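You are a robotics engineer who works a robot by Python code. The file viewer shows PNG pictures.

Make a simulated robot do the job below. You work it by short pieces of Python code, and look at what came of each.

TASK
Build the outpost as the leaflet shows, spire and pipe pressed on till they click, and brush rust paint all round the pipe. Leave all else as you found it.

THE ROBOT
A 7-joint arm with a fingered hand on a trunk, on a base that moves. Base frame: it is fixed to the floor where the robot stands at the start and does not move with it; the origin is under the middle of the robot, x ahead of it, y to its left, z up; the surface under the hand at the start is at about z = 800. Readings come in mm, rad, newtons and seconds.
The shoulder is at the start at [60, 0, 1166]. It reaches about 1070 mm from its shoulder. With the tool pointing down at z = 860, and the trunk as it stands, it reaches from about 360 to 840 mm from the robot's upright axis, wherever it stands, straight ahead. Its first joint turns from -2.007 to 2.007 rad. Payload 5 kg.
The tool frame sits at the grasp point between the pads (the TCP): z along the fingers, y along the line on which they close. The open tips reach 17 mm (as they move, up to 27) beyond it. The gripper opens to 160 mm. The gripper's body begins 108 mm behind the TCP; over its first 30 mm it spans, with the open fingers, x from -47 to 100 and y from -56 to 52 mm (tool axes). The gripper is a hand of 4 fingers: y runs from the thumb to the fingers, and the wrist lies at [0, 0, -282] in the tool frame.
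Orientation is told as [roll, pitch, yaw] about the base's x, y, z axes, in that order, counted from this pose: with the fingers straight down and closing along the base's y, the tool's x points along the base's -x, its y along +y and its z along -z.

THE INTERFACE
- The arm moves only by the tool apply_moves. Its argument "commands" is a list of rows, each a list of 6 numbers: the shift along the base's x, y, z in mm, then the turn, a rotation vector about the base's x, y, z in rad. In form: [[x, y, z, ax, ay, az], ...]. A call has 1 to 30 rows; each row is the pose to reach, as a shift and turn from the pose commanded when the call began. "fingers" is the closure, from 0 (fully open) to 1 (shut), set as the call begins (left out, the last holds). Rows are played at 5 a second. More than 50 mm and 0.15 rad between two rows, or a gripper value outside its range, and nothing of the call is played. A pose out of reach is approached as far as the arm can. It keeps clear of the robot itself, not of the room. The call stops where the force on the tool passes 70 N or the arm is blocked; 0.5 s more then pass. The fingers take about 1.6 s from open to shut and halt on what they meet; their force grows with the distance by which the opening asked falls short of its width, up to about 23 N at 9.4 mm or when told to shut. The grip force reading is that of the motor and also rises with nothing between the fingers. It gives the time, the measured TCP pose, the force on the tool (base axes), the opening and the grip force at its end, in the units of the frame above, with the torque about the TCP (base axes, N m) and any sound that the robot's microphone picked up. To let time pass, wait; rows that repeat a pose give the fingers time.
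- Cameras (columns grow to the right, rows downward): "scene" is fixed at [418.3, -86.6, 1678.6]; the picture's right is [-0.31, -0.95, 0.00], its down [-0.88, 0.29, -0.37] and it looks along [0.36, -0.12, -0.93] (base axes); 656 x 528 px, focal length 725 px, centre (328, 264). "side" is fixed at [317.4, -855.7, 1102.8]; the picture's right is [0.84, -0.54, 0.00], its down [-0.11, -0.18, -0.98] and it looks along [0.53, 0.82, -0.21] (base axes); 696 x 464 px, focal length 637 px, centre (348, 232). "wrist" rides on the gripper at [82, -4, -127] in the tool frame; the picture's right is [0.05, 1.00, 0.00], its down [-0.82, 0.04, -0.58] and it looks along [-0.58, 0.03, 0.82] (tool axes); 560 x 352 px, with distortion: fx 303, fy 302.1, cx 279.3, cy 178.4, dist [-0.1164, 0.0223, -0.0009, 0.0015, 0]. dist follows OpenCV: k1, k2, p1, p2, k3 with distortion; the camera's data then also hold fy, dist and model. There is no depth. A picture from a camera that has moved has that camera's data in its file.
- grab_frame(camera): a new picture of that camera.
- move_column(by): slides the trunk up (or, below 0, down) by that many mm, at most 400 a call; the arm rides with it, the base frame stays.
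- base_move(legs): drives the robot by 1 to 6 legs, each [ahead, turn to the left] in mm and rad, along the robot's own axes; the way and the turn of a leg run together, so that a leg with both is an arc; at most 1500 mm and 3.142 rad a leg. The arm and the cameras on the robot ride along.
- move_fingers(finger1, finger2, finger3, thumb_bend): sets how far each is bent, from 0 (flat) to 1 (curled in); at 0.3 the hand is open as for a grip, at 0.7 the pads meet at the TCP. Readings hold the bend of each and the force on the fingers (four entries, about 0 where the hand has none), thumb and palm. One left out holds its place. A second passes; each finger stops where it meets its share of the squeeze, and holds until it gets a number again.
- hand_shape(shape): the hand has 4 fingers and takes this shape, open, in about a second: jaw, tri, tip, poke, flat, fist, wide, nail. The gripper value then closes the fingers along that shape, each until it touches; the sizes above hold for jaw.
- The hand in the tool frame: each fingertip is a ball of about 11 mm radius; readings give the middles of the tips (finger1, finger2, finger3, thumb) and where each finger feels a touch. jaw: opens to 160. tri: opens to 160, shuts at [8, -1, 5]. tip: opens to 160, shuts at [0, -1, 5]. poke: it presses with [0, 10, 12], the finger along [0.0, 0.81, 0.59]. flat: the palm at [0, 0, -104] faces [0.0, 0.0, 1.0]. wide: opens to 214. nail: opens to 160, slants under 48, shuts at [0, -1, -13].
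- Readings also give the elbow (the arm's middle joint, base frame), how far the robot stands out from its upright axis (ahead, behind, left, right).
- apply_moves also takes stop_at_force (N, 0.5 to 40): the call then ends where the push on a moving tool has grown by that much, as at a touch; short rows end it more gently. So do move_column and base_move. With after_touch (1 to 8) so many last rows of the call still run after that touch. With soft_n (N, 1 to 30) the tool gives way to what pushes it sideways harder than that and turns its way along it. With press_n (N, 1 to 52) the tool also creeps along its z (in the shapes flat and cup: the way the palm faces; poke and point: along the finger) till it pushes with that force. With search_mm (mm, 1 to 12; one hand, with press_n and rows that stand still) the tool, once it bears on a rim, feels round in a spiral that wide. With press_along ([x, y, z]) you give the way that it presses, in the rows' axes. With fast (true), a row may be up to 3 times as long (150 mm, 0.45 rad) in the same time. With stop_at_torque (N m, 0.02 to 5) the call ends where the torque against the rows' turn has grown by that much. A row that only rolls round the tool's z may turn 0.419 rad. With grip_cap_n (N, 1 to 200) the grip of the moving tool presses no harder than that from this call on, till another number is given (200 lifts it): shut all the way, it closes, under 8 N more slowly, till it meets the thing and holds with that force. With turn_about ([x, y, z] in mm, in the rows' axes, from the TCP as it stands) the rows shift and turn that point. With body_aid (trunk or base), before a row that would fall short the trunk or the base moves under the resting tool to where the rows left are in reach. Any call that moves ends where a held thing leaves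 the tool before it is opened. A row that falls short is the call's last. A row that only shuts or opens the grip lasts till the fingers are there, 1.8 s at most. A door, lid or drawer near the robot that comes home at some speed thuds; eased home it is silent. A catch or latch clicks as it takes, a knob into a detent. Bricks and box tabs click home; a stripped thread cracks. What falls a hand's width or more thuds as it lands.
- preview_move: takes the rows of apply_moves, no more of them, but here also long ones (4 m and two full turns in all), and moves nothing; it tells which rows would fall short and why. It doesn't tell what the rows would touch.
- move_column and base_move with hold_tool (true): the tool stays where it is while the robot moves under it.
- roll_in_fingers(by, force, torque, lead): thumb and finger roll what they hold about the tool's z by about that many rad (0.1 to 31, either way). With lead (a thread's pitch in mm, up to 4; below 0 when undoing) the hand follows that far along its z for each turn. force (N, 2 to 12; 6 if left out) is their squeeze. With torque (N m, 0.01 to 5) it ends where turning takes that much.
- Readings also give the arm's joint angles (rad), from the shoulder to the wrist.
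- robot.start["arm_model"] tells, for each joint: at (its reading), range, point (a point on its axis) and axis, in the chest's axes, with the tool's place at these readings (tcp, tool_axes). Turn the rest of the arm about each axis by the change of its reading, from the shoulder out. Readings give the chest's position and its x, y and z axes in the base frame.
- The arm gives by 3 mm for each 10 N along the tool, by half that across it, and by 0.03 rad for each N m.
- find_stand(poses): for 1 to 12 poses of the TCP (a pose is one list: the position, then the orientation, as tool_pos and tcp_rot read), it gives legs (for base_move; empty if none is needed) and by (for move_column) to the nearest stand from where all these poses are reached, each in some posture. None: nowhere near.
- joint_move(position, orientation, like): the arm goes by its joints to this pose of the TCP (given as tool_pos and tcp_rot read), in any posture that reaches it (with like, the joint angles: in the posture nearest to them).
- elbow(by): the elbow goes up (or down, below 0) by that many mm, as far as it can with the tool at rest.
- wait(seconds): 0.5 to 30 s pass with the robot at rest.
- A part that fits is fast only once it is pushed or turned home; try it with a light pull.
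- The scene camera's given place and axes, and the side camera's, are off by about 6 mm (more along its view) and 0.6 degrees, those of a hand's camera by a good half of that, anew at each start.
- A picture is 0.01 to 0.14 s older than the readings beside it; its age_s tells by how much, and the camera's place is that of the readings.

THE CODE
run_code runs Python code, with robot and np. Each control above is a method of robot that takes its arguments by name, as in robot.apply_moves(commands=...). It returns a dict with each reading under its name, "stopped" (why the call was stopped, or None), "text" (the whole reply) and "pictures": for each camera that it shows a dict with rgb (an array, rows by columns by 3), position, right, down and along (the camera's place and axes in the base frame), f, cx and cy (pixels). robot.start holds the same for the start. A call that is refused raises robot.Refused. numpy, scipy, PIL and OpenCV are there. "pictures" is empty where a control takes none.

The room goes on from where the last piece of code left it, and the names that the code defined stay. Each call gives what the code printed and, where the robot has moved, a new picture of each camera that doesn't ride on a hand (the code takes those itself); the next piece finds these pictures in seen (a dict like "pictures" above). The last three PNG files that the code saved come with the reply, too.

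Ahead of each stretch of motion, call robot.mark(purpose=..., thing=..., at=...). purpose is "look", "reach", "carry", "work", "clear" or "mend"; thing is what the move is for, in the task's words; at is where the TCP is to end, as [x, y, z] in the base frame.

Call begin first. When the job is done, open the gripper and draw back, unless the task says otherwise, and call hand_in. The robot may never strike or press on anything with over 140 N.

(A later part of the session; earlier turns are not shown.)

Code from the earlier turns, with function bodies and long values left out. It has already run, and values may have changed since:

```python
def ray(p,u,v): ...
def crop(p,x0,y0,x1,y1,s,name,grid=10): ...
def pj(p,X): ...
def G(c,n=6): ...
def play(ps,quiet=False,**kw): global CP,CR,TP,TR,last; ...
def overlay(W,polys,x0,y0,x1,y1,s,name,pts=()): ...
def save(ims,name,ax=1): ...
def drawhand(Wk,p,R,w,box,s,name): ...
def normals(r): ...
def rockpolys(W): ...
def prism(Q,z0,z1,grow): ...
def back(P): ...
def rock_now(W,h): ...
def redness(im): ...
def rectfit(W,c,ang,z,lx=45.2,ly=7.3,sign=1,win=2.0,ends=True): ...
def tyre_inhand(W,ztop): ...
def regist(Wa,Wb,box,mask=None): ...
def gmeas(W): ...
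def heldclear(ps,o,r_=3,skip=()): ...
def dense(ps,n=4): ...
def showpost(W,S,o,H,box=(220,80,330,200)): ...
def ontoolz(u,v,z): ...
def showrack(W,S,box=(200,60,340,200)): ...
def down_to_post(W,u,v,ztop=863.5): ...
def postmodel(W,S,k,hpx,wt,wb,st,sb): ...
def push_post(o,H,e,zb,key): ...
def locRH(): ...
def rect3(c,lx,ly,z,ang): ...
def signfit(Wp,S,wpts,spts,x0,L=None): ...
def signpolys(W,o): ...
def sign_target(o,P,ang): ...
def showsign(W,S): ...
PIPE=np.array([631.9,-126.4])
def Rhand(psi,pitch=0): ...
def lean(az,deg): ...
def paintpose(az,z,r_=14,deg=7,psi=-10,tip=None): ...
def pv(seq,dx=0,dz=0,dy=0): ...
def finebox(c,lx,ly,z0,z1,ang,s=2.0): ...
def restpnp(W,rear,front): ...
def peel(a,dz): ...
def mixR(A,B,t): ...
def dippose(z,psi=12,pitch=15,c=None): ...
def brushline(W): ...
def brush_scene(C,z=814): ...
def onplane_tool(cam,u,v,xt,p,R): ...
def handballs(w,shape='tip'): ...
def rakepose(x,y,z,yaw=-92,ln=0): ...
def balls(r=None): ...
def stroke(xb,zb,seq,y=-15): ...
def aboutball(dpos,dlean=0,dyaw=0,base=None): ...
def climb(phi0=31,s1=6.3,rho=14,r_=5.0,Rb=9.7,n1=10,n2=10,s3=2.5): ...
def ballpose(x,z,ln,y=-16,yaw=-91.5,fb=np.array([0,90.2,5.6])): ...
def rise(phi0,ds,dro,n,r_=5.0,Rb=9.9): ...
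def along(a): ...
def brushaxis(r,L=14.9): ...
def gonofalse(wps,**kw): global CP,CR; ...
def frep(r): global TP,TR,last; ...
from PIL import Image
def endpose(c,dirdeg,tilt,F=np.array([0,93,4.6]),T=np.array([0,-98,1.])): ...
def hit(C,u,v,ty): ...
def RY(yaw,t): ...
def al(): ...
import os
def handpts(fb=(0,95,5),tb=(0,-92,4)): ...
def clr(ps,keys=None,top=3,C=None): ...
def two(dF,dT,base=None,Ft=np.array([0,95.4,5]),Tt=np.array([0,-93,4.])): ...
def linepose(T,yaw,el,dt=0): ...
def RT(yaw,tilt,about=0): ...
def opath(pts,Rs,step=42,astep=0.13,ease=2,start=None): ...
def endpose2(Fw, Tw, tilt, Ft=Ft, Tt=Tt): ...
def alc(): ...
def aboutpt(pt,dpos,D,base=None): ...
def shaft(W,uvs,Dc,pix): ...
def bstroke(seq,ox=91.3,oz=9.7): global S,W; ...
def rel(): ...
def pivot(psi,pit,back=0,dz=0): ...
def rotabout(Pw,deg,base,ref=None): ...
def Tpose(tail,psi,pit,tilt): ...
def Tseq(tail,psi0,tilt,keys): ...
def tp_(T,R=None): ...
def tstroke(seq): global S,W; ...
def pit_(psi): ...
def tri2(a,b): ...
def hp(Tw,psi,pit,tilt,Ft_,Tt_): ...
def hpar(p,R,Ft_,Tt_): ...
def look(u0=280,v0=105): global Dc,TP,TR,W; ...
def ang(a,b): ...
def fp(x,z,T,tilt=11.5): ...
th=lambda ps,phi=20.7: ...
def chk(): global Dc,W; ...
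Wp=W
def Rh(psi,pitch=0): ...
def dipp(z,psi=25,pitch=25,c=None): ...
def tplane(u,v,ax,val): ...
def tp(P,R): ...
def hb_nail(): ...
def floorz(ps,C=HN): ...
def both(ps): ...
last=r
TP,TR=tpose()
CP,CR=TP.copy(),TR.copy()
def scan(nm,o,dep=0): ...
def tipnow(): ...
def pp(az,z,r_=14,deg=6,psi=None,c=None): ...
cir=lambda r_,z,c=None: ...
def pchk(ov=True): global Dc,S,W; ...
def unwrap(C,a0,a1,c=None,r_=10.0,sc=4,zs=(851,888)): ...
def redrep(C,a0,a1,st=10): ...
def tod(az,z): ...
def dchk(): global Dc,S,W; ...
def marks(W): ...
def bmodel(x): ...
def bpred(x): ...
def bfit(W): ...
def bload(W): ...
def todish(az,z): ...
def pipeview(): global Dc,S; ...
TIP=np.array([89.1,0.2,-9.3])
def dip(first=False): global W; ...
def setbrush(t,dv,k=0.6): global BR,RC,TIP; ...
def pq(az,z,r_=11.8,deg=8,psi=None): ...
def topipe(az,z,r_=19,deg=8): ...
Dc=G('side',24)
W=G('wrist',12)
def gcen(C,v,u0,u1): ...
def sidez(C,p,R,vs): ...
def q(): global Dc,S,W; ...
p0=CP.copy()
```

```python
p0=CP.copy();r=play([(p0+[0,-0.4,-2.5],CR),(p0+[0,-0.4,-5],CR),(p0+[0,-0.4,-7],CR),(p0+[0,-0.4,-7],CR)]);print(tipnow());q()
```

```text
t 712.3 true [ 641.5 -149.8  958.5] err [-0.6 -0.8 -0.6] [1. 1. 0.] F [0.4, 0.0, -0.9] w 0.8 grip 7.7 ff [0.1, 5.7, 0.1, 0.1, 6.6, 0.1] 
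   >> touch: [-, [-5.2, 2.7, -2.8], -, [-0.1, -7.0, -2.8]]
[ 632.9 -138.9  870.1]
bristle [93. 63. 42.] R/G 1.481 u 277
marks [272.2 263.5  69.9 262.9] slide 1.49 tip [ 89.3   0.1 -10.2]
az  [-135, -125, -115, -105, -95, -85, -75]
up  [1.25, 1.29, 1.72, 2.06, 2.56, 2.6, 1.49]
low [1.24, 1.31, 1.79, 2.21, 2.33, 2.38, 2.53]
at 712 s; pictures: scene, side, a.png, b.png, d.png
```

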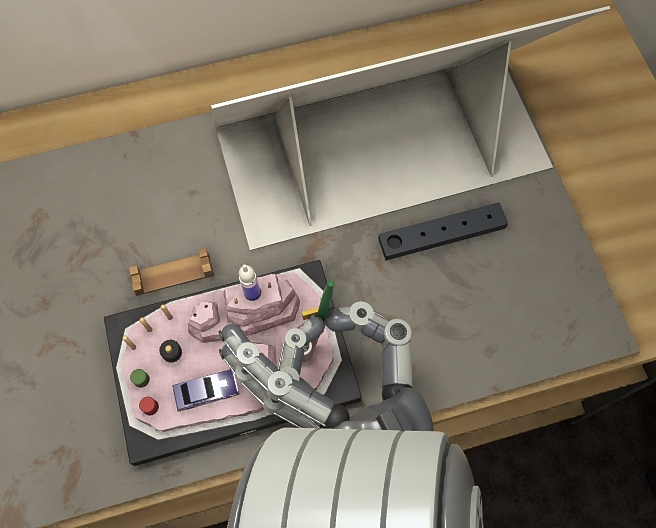

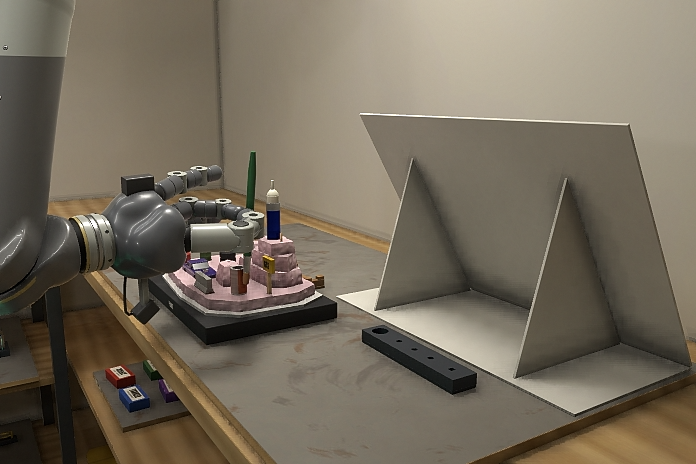

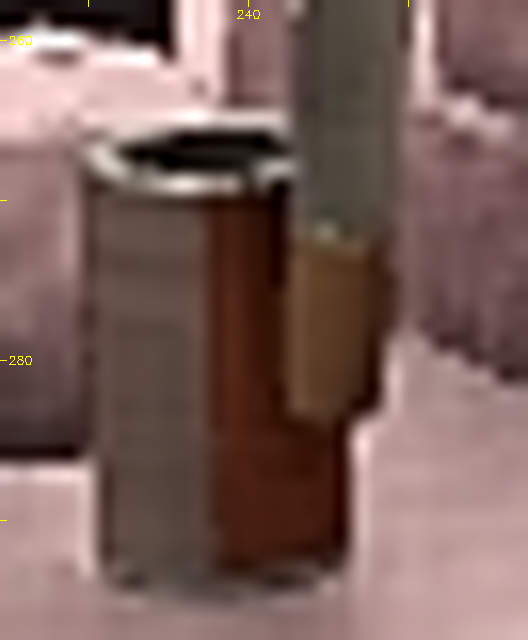

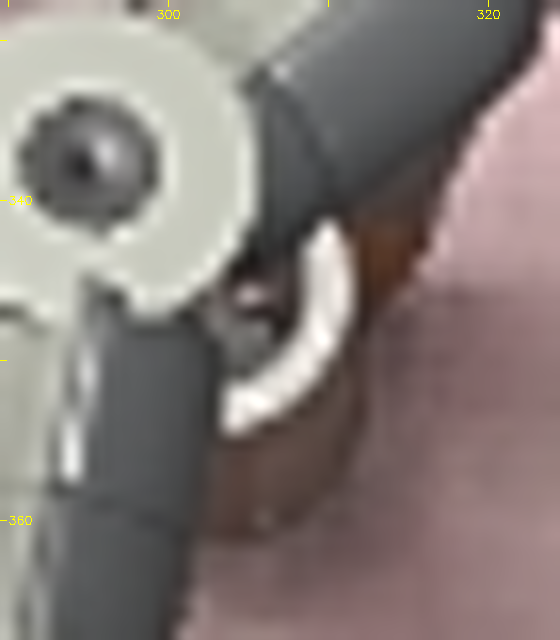

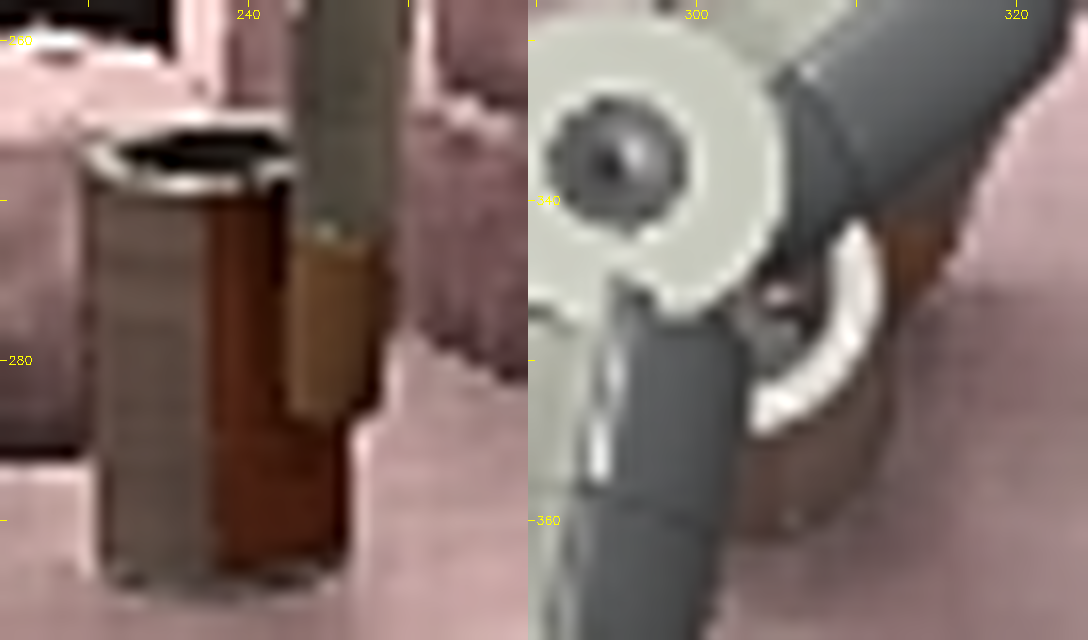

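```python
OFF=np.array([-1.6,0.8,3.2])
def cur(): 
    P=CP+CR@TIP-OFF;return np.degrees(np.arctan2(P[1]-PIPE[1],P[0]-PIPE[0]))%360,np.hypot(*(P[:2]-PIPE)),P[2]
print(cur())
ps=[pq(283,867,15,8,7),pq(272,866,16,8,3),pq(258,865,16,8,-2),pq(244,864,16,8,-7),pq(232,863,15.3,8,-11),pq(227,862.5,14,8,-12),pq(226,862.5,13,8,-12)]+[pq(226,z,12.7,8,-12) for z in (865,868,871)]
print(pv(ps));both([(p-OFF,R) for p,R in ps])
robot.mark(purpose='work',thing='pipe',at=[float(x) for x in ps[-1][0]])
r=play(ps+[ps[-1]]);print(tipnow(),(CP+CR@TIP).round(1));q();redrep(Dc,-185,-115);crop(W,200,0,360,100,6,'w.png')
```

```text
(284.63220112252986, 12.977829438477775, 867.5)
every row is in reach
hand clear [('slab3', 25.7), ('board', 29.0), ('slab2', 36.0), ('foam', 38.3)]
brush clear [('pipe', -1.1), ('foam', 10.4), ('sign', 19.0), ('barrier', 28.6)]
mat 15.7 50.5
t 714.7 true [ 617.6 -146.2  964.1] err [-1.7 -1.7  1. ] [-4. -1.  0.] F [-0.4, -0.8, 0.2] w 0.8 grip 7.8 ff [0.1, 5.6, 0.1, 0.0, 6.1, 0.0] 
   >> touch: [-, [3.0, 3.4, -3.1], -, [1.7, -6.9, -3.3]]
[ 619.9 -136.7  875.2] [ 621.5 -134.7  874.2]
bristle [102.  69.  45.] R/G 1.495 u 278
marks [272.2 260.6  70.4 258.6] slide 1.94 tip [ 89.4   0.9 -13.4]
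az  [-135, -125, -115, -105, -95, -85, -75]
up  [1.57, 1.61, 1.98, 2.89, 2.49, 2.36, 2.32]
low [1.27, 1.35, 1.86, 2.27, 2.34, 2.41, 2.43]
az  [-185, -175, -165, -155, -145, -135, -125, -115]
up  [1.43, 1.45, 1.48, 1.51, 1.53, 1.57, 1.61, 1.98]
low [1.3, 1.33, 1.29, 1.27, 1.25, 1.27, 1.35, 1.86]
at 715 s; pictures: scene, side, b.png, d.png, w.png
```

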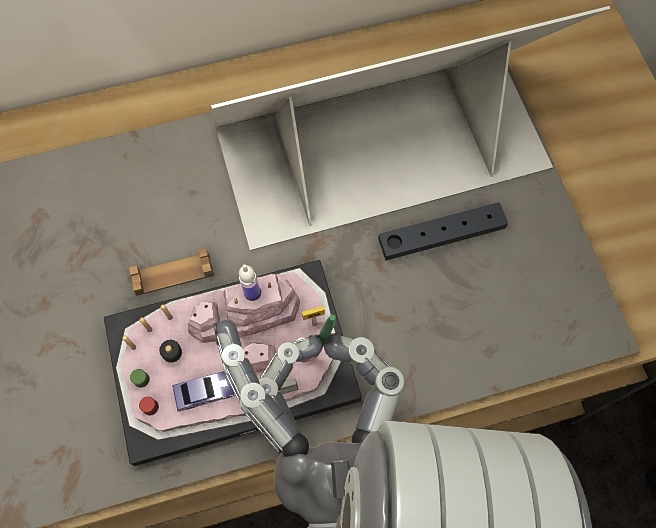

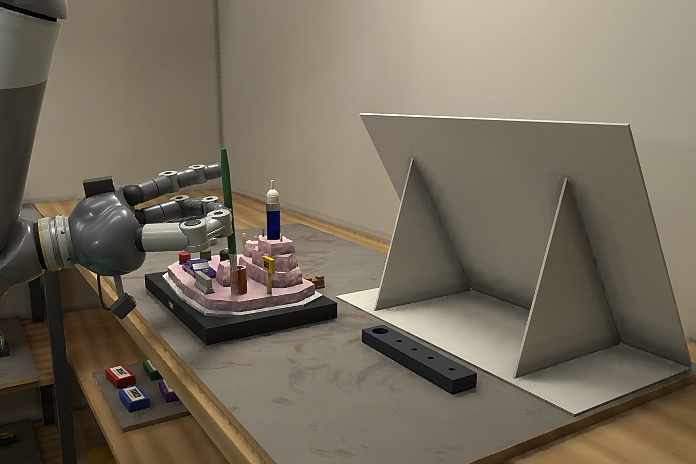

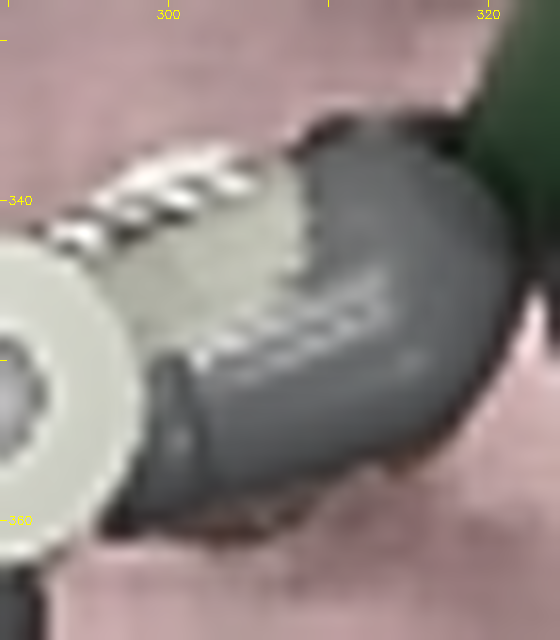

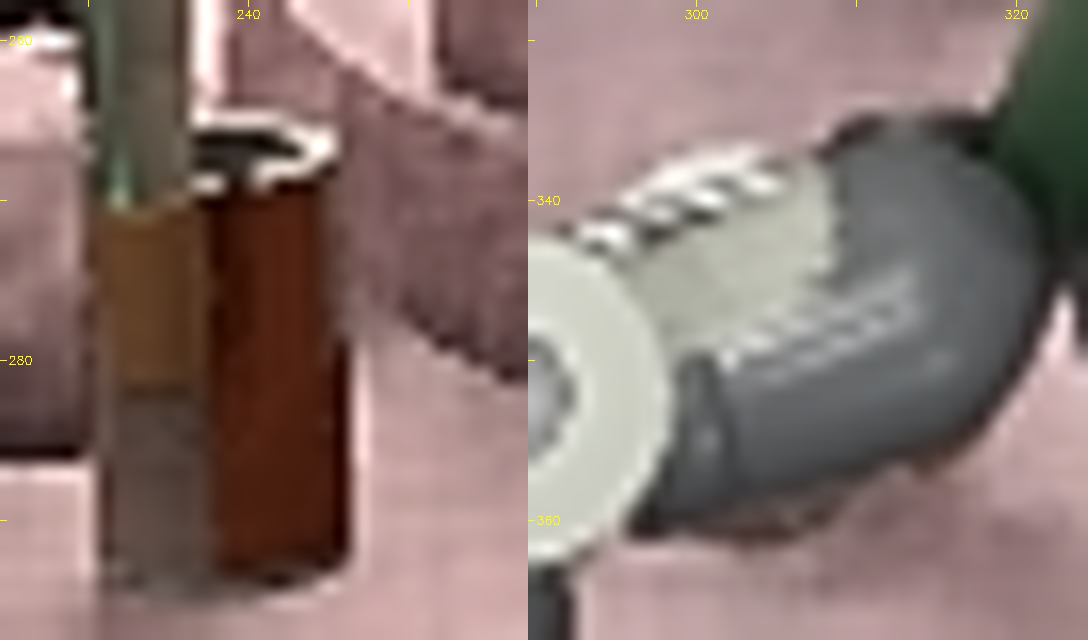

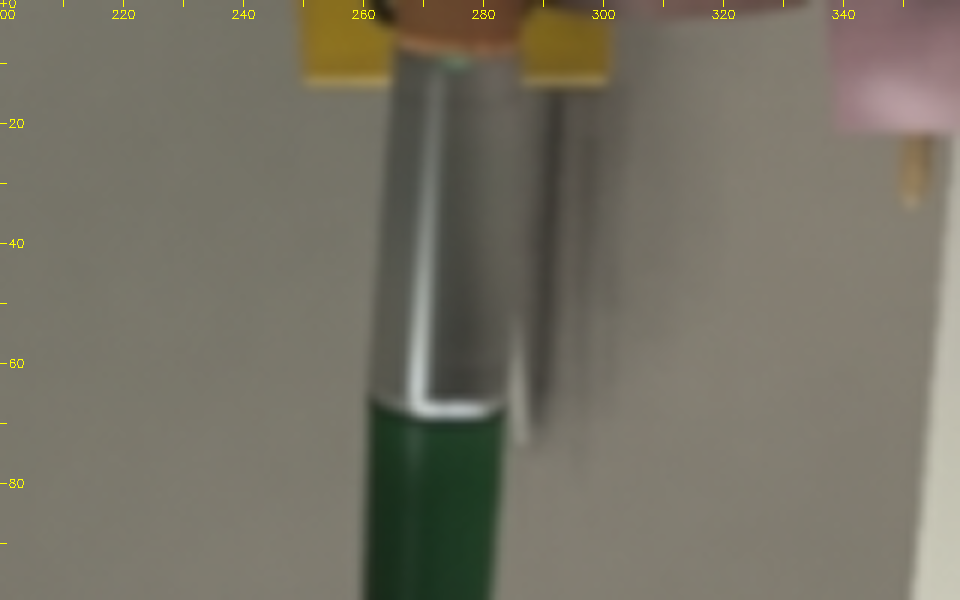

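```python
W=G('wrist',12);print(marks(W));print(last['fingertips'])
a=crop(Wp,235,0,305,290,4,'a.png');b=crop(W,235,0,305,290,4,'b.png');c=crop(W,235,135,305,205,8,'b.png');save([a,b,c],'w.png')
Dc=G('side',20);S=G('scene',12)
pts=[TP+TR@np.array(p) for p in [(-30,94.3,3.8),(-13,-36,-20),(-15,-64.5,-52),(-11,35,-18.5)]]+[TP+TR@np.array([x,-0.7,-4.5]) for x in (-81,-50,-20,50,88)]
overlay(Dc,[],190,138,275,300,7,'d.png',pts=pts)
qq=pj(S,TP)[0];overlay(S,[],int(qq[0])-45,int(qq[1])-45,int(qq[0])+50,int(qq[1])+40,11,'s.png',pts=pts)
print(sidez(Dc,TP,TR,[155,165,175,185,195,205]))
```

```text
[272.3 260.9  70.4 260.5]
[[30.4, 94.7, 4.2], [0.1, 9.1, -12.3], [-30.0, 94.2, 3.7], [-0.4, -14.8, -14.6]]
[(-68.0, 0.4), (-56.0, -0.3), (-44.0, -1.0), (-32.0, -1.6), (-20.0, -2.2), (-7.0, -3.0)]
at 715 s; pictures: w.png, d.png, s.png
```

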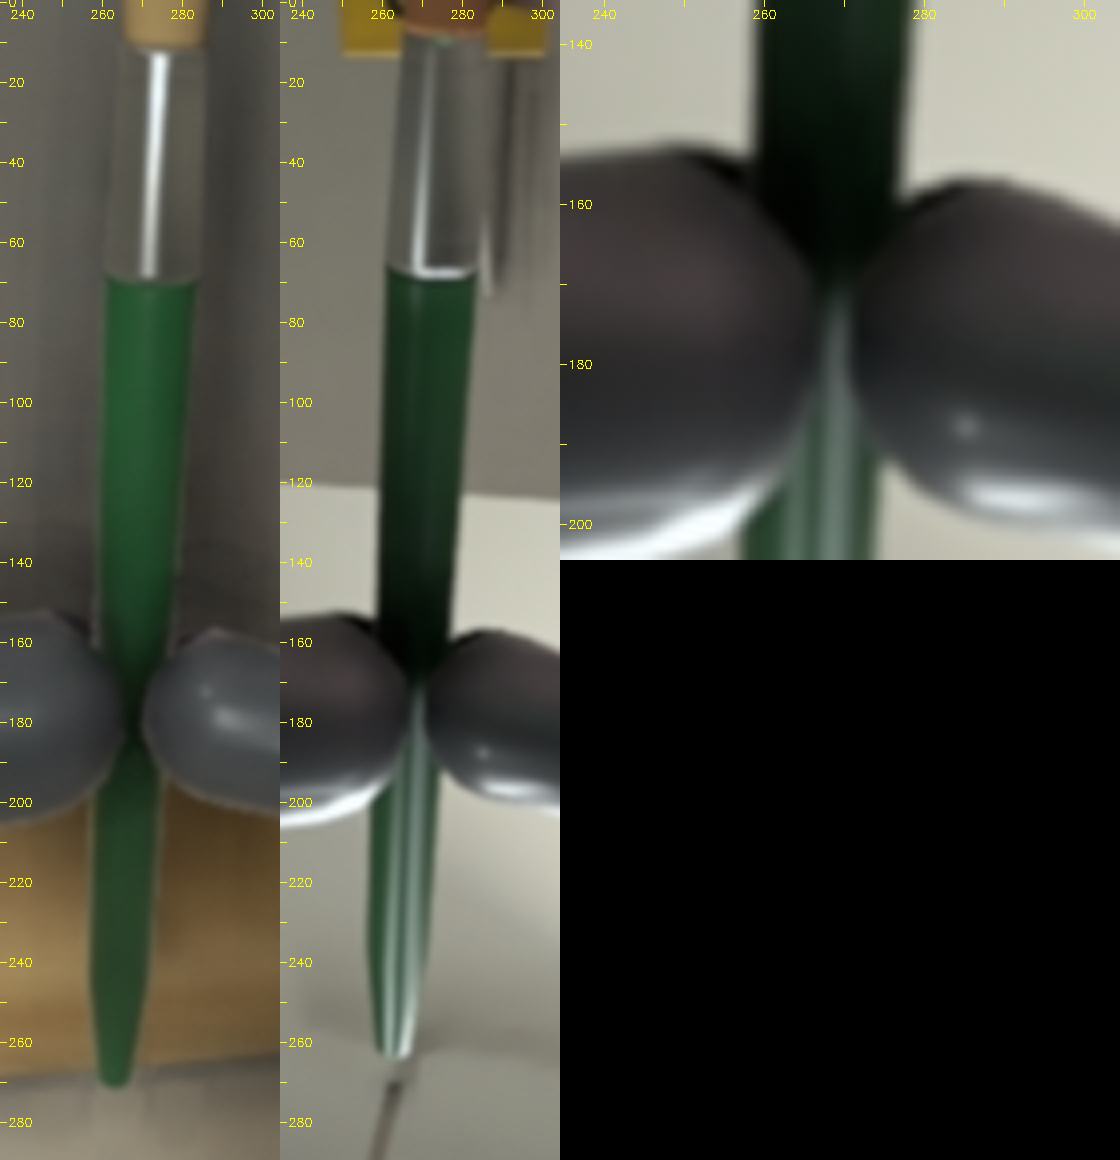

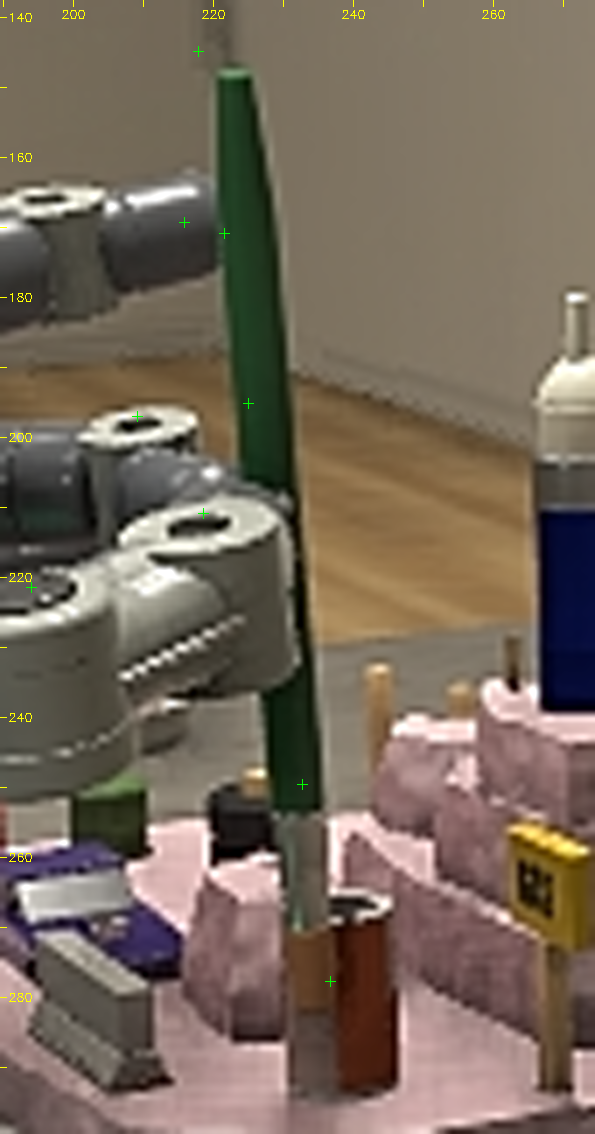

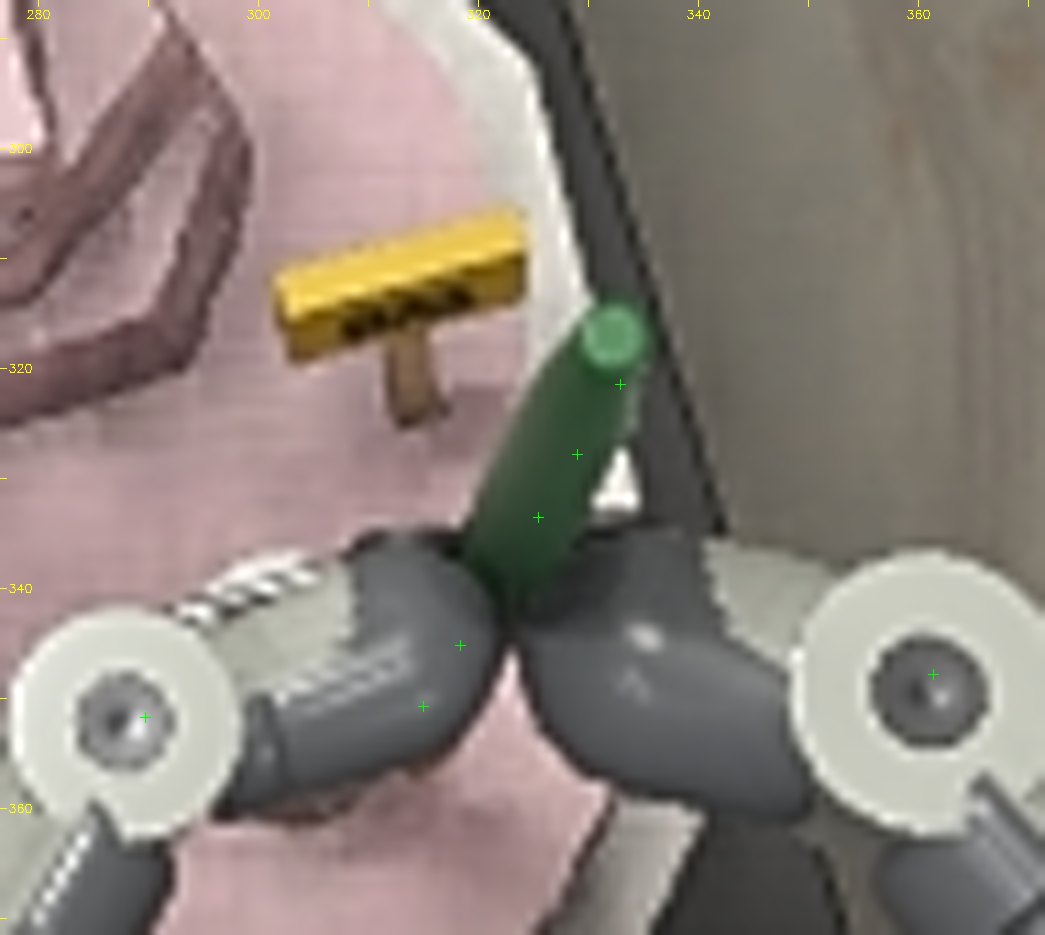

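```python
def vs(dr,dzs,az):
    u=-np.array([np.cos(np.radians(az)),np.sin(np.radians(az)),0]);p0=CP.copy()
    ps=[(p0+u*dr*0.55,CR),(p0+u*dr,CR)] if abs(dr)>0.8 else []
    ps+=[(p0+u*dr+[0,0,z],CR) for z in dzs];r=play(ps+[ps[-1]]);print('TPtip',tipnow(),'cmd',(CP+CR@TIP).round(1));return r
vs(3.0,[-2.7,-5.4,-8],226);q();redrep(Dc,-185,-115)
```

```text
t 715.9 true [ 619.5 -142.   955.6] err [-1.9  0.4  0.5] [-2. -0.  2.] F [-0.5, 0.4, 0.2] w 0.8 grip 7.8 ff [0.1, 6.1, 0.0, 0.0, 6.3, 0.0] 
   >> touch: [-, [-0.1, 2.9, -2.3], -, [1.9, -6.8, -2.6]]
TPtip [ 621.7 -132.4  866.7] cmd [ 623.6 -132.6  866.2]
bristle [107.  76.  51.] R/G 1.404 u 275
marks [271.  262.6  72.6 258.7] slide 1.19 tip [ 88.7  -0.3 -14.1]
az  [-135, -125, -115, -105, -95, -85, -75]
up  [1.26, 1.45, 3.0, 2.62, 2.29, 2.35, 2.38]
low [1.85, 2.25, 2.54, 2.42, 2.35, 2.39, 2.4]
az  [-185, -175, -165, -155, -145, -135, -125, -115]
up  [1.21, 1.12, 1.11, 1.18, 1.24, 1.26, 1.45, 3.0]
low [1.39, 1.56, 1.59, 1.58, 1.71, 1.85, 2.25, 2.54]
at 716 s; pictures: scene, side, a.png, b.png, d.png
```

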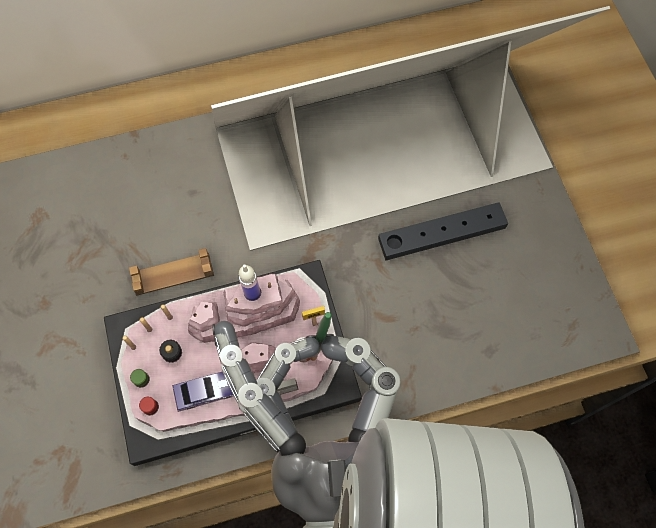

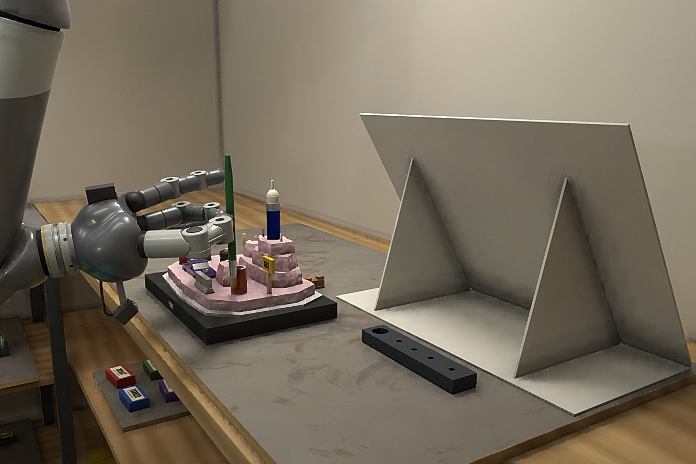

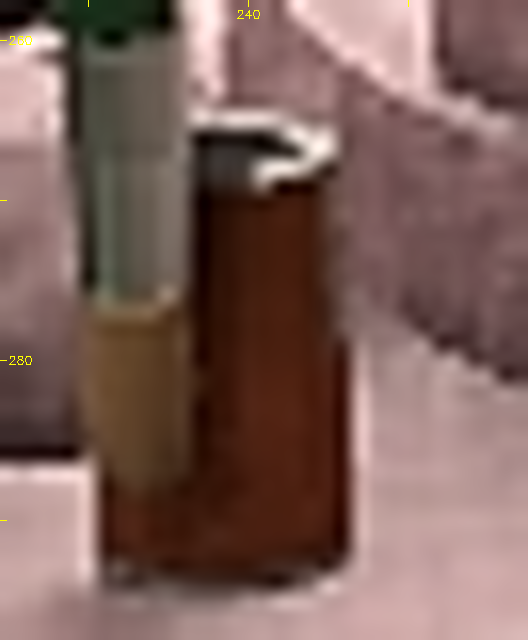

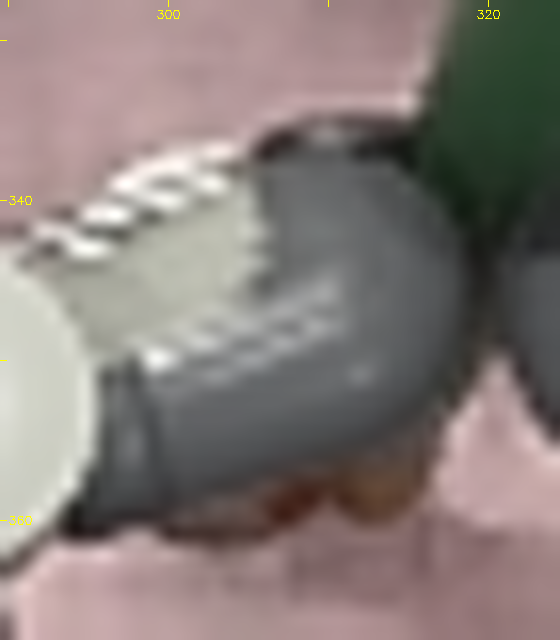

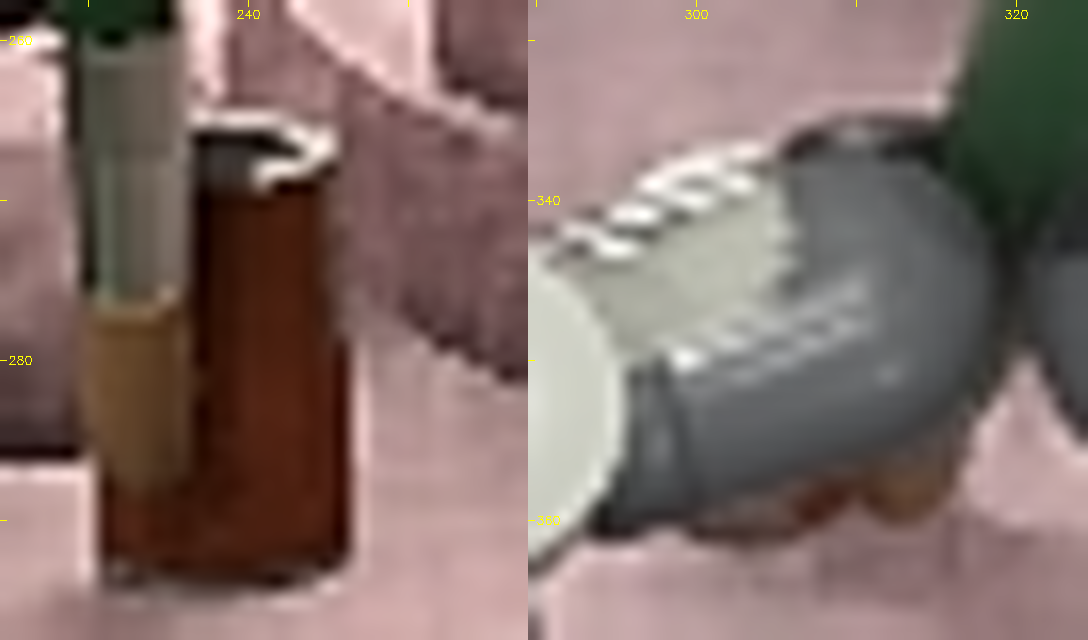

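```python
W=G('wrist',10);a=crop(W,230,0,370,80,7,'a.png');b=crop(W,235,135,305,290,3,'b.png');save([np.clip(a.astype('f4')*1.4,0,255).astype('u1'),b],'w.png')
```

```text
at 716 s; pictures: a.png, b.png, w.png
```

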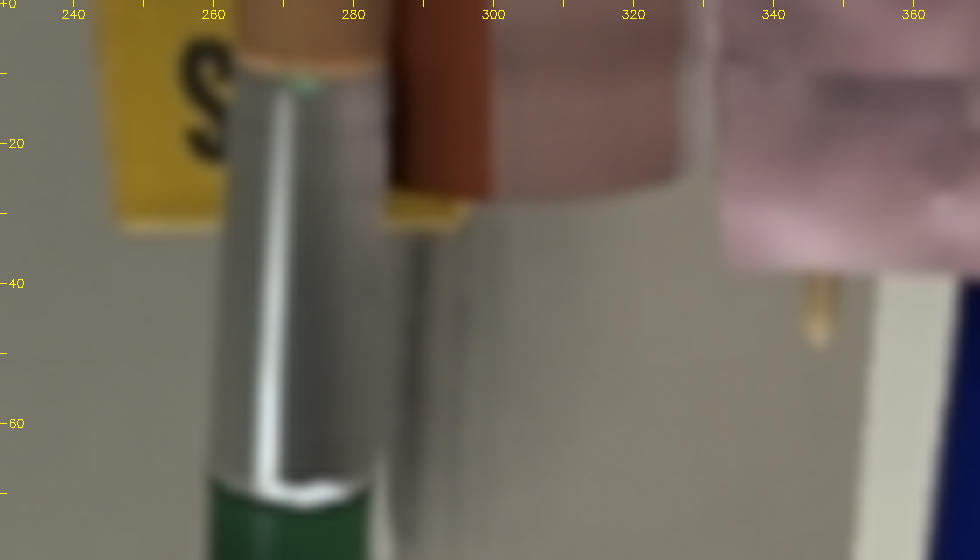

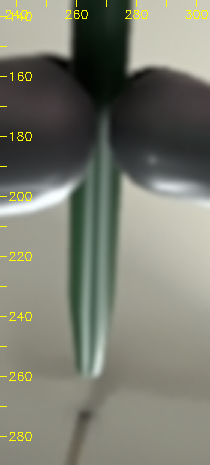

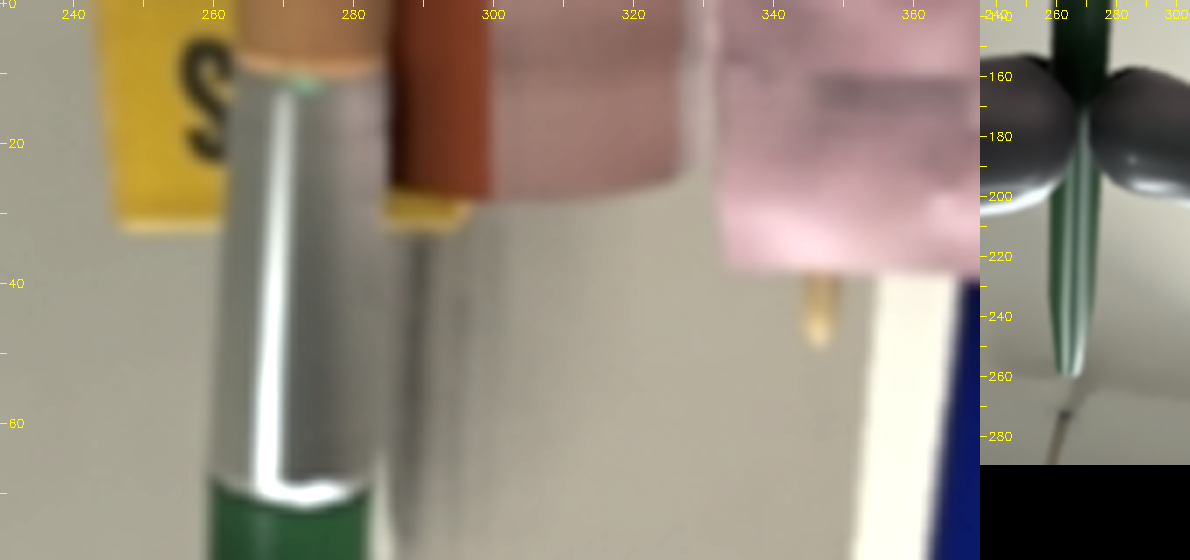

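```python
OFF=np.array([-0.4,1.3,3.2])
ps=[pq(226,863.5,14,8,-12),pq(222,864.5,16.5,7.5,-10),pq(208,866,17,7,-5),pq(190,867,17,6.5,1),pq(172,868,17,6.5,7),pq(156,869,17,7,13),pq(143,869,16.5,7.5,19),pq(138,869,16,8,23),pq(137,869,15.5,8,24)]
print(pv(ps));both([(p-OFF,R) for p,R in ps[1:]])
robot.mark(purpose='work',thing='pipe',at=[float(x) for x in ps[-1][0]])
r=play(ps+[ps[-1]]);print('TPtip',tipnow(),'cmd',(CP+CR@TIP).round(1),r['joint angles'])
def q2():
    global W,Dc,S
    W=G('wrist',8);Dc=G('side',14);S=G('scene',10);bload(W);print(marks(W).round(1))
    a=crop(Dc,215,258,261,298,14,'a.png');b=crop(S,284,328,325,368,14,'b.png');c=crop(W,205,0,345,45,9,'c.png');d_=crop(W,245,245,285,290,9,'c.png');save([np.concatenate([a,b],1),np.clip(c.astype('f4')*1.4,0,255).astype('u1')],'a.png',0);save([np.array(Image.open('a.png')),d_],'d.png')
    for f in ('a.png','b.png','c.png'): os.remove(f)
import os
q2()
```

```text
every row is in reach
hand clear [('board', 29.4), ('slab3', 31.0), ('slab2', 40.0), ('foam', 41.7)]
brush clear [('pipe', 1.8), ('barrier', 11.4), ('foam', 12.0), ('rockL', 22.6)]
mat 18.8 52.5
t 718.1 true [ 614.8 -103.2  961. ] err [-1.9 -0.3  0.1] [-1.  2.  0.] F [0.6, 0.4, 0.2] w 0.8 grip 7.8 ff [0.1, 5.9, 0.0, 0.1, 6.1, 0.1] 
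   >> touch: [-, [1.6, 2.6, -1.8], -, [2.1, -7.1, -3.2]]
TPtip [ 618.  -114.9  872.3] cmd [ 620.2 -114.5  872.2] [0.305, 1.19, -0.305, 2.094, 0.194, -2.566, -0.578]
bristle [90. 63. 40.] R/G 1.436 u 275
[271.2 264.2  71.7 258.8]
at 718 s; pictures: scene, side, d.png
```

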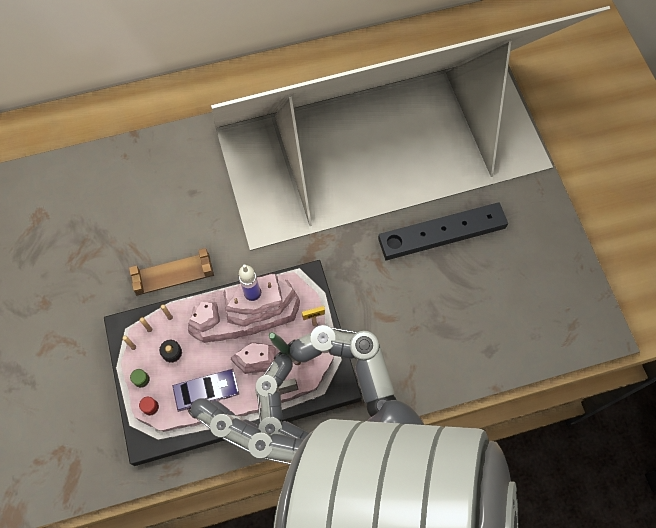

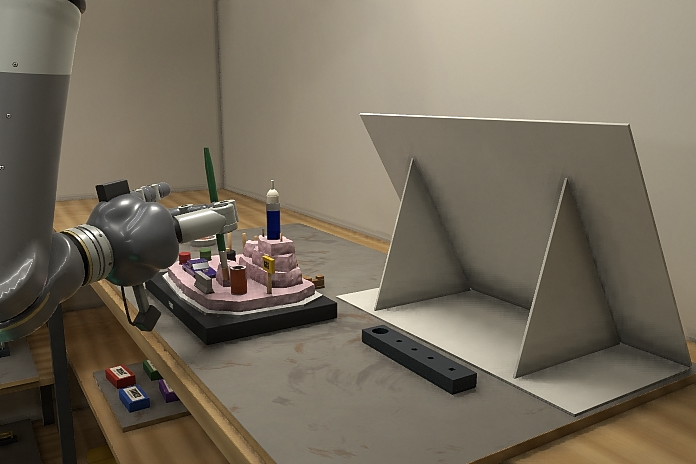

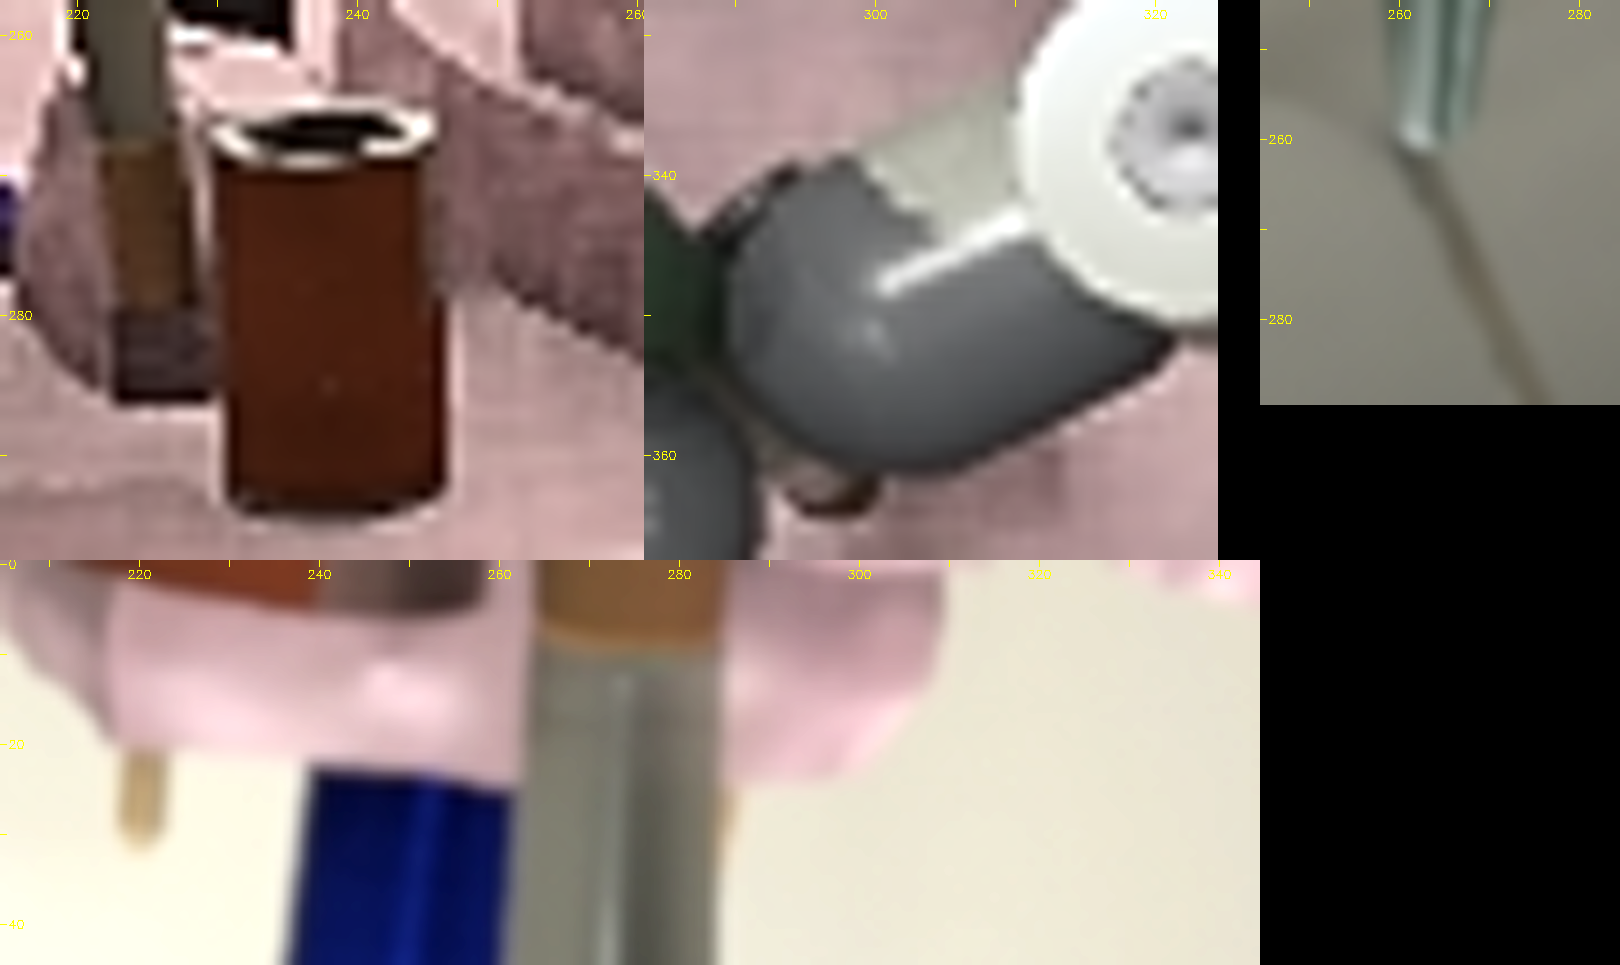

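```python
def tipfix(us,vs_,uc,vc):
    a,b=tri2(ray(Dc,us,vs_),ray(S,uc,vc));P=(a+b)/2;d_=P[:2]-np.array([631.95,-126.7]);az=np.degrees(np.arctan2(d_[1],d_[0]))%360;print(a,b,'az',round(az),'r',round(np.hypot(*d_),1),'true-cmd',(P-(CP+CR@TIP)).round(1),'true-TP',(P-tipnow()).round(1));return az,np.hypot(*d_)
az,rr=tipfix(225.7,279,297,361.3)
```

```text
[ 619.5 -116.1  870.1] [ 620.8 -116.5  870.5] az 139 r 15.7 true-cmd [-0.  -1.8 -1.9] true-TP [ 2.1 -1.4 -2. ]
at 718 s; pictures: none, as the robot has not moved
```

```python
vs(3.3,[-2.5,-5,-7.5],139);q2()
```

```text
t 719.7 true [ 618.  -104.7  953.6] err [-1.2  0.4  0.2] [ 0.  2. -1.] F [-1.0, 0.6, -0.1] w 0.8 grip 7.6 ff [0.1, 6.2, 0.1, 0.1, 6.3, 0.0] 
   >> touch: [-, [4.4, 3.0, -2.2], -, [-1.5, -6.9, -3.6]]
TPtip [ 621.2 -116.3  864.9] cmd [ 622.7 -116.7  864.7]
bristle [100.  77.  51.] R/G 1.292 u 276
[271.8 263.8  73.7 260.8]
at 720 s; pictures: scene, side, d.png
```

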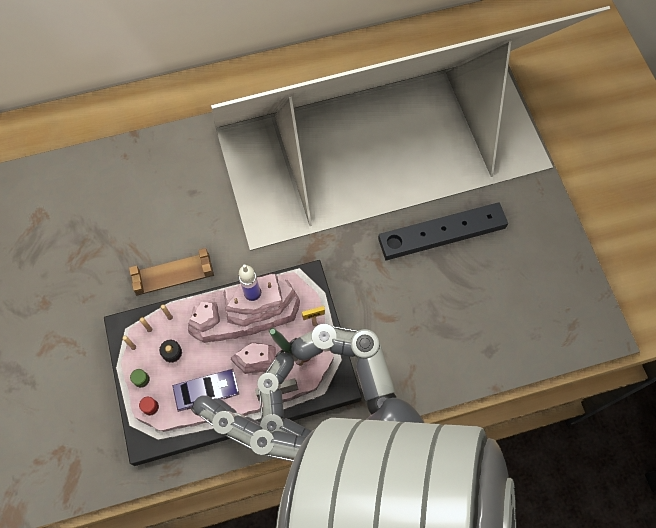

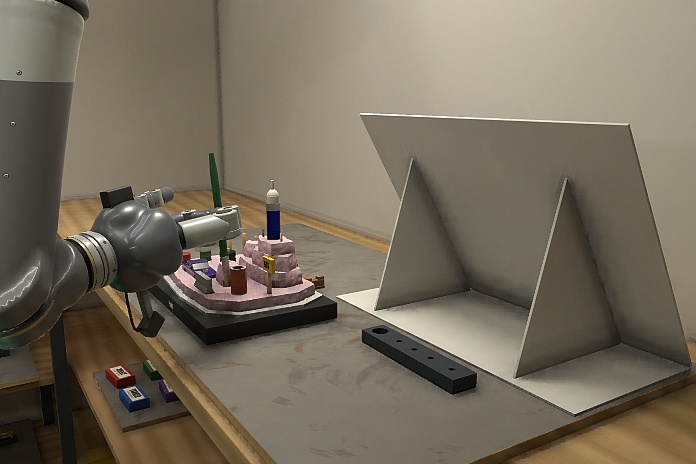

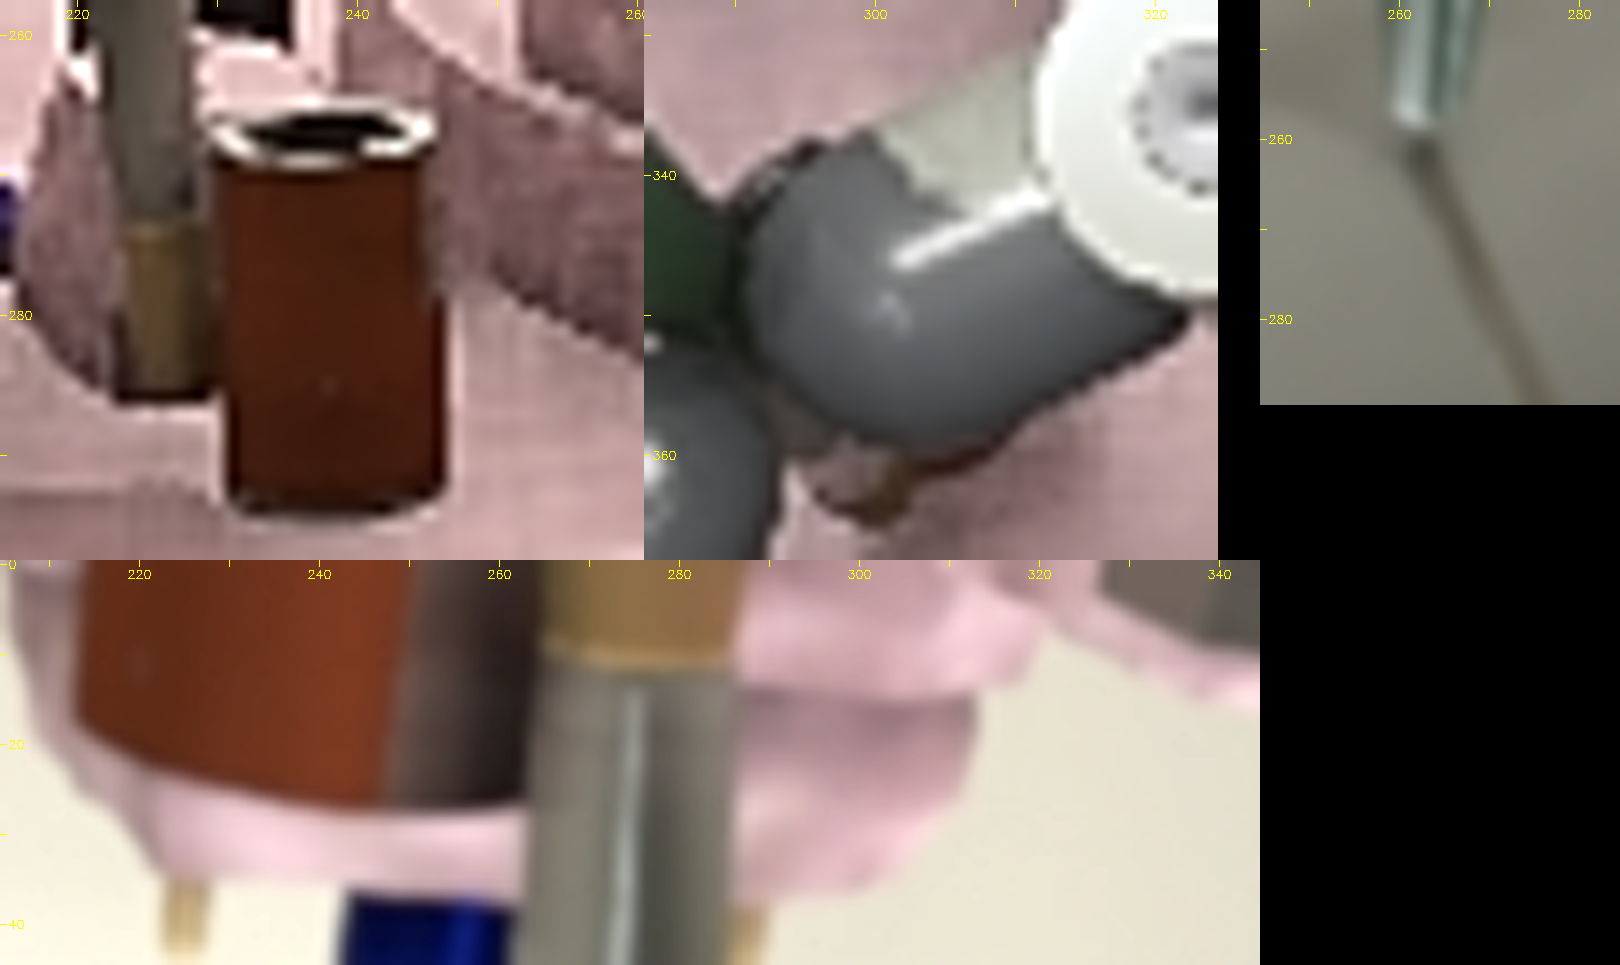

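```python
vs(-0.3,[3,6.5,10,13],139);q2()
```

```text
t 720.7 true [ 618.4 -104.5  966.5] err [-0.6  0.4  0.1] [-0.  2. -2.] F [0.3, -0.4, -0.4] w 0.8 grip 7.9 ff [0.1, 6.1, 0.0, 0.0, 6.4, 0.1] 
   >> touch: [-, [2.7, 4.0, -2.0], -, [0.9, -6.8, -2.7]]
TPtip [ 621.6 -116.1  877.8] cmd [ 622.4 -116.5  877.7]
bristle [93. 74. 47.] R/G 1.261 u 275
[271.6 264.   73.5 259.4]
at 721 s; pictures: scene, side, d.png
```

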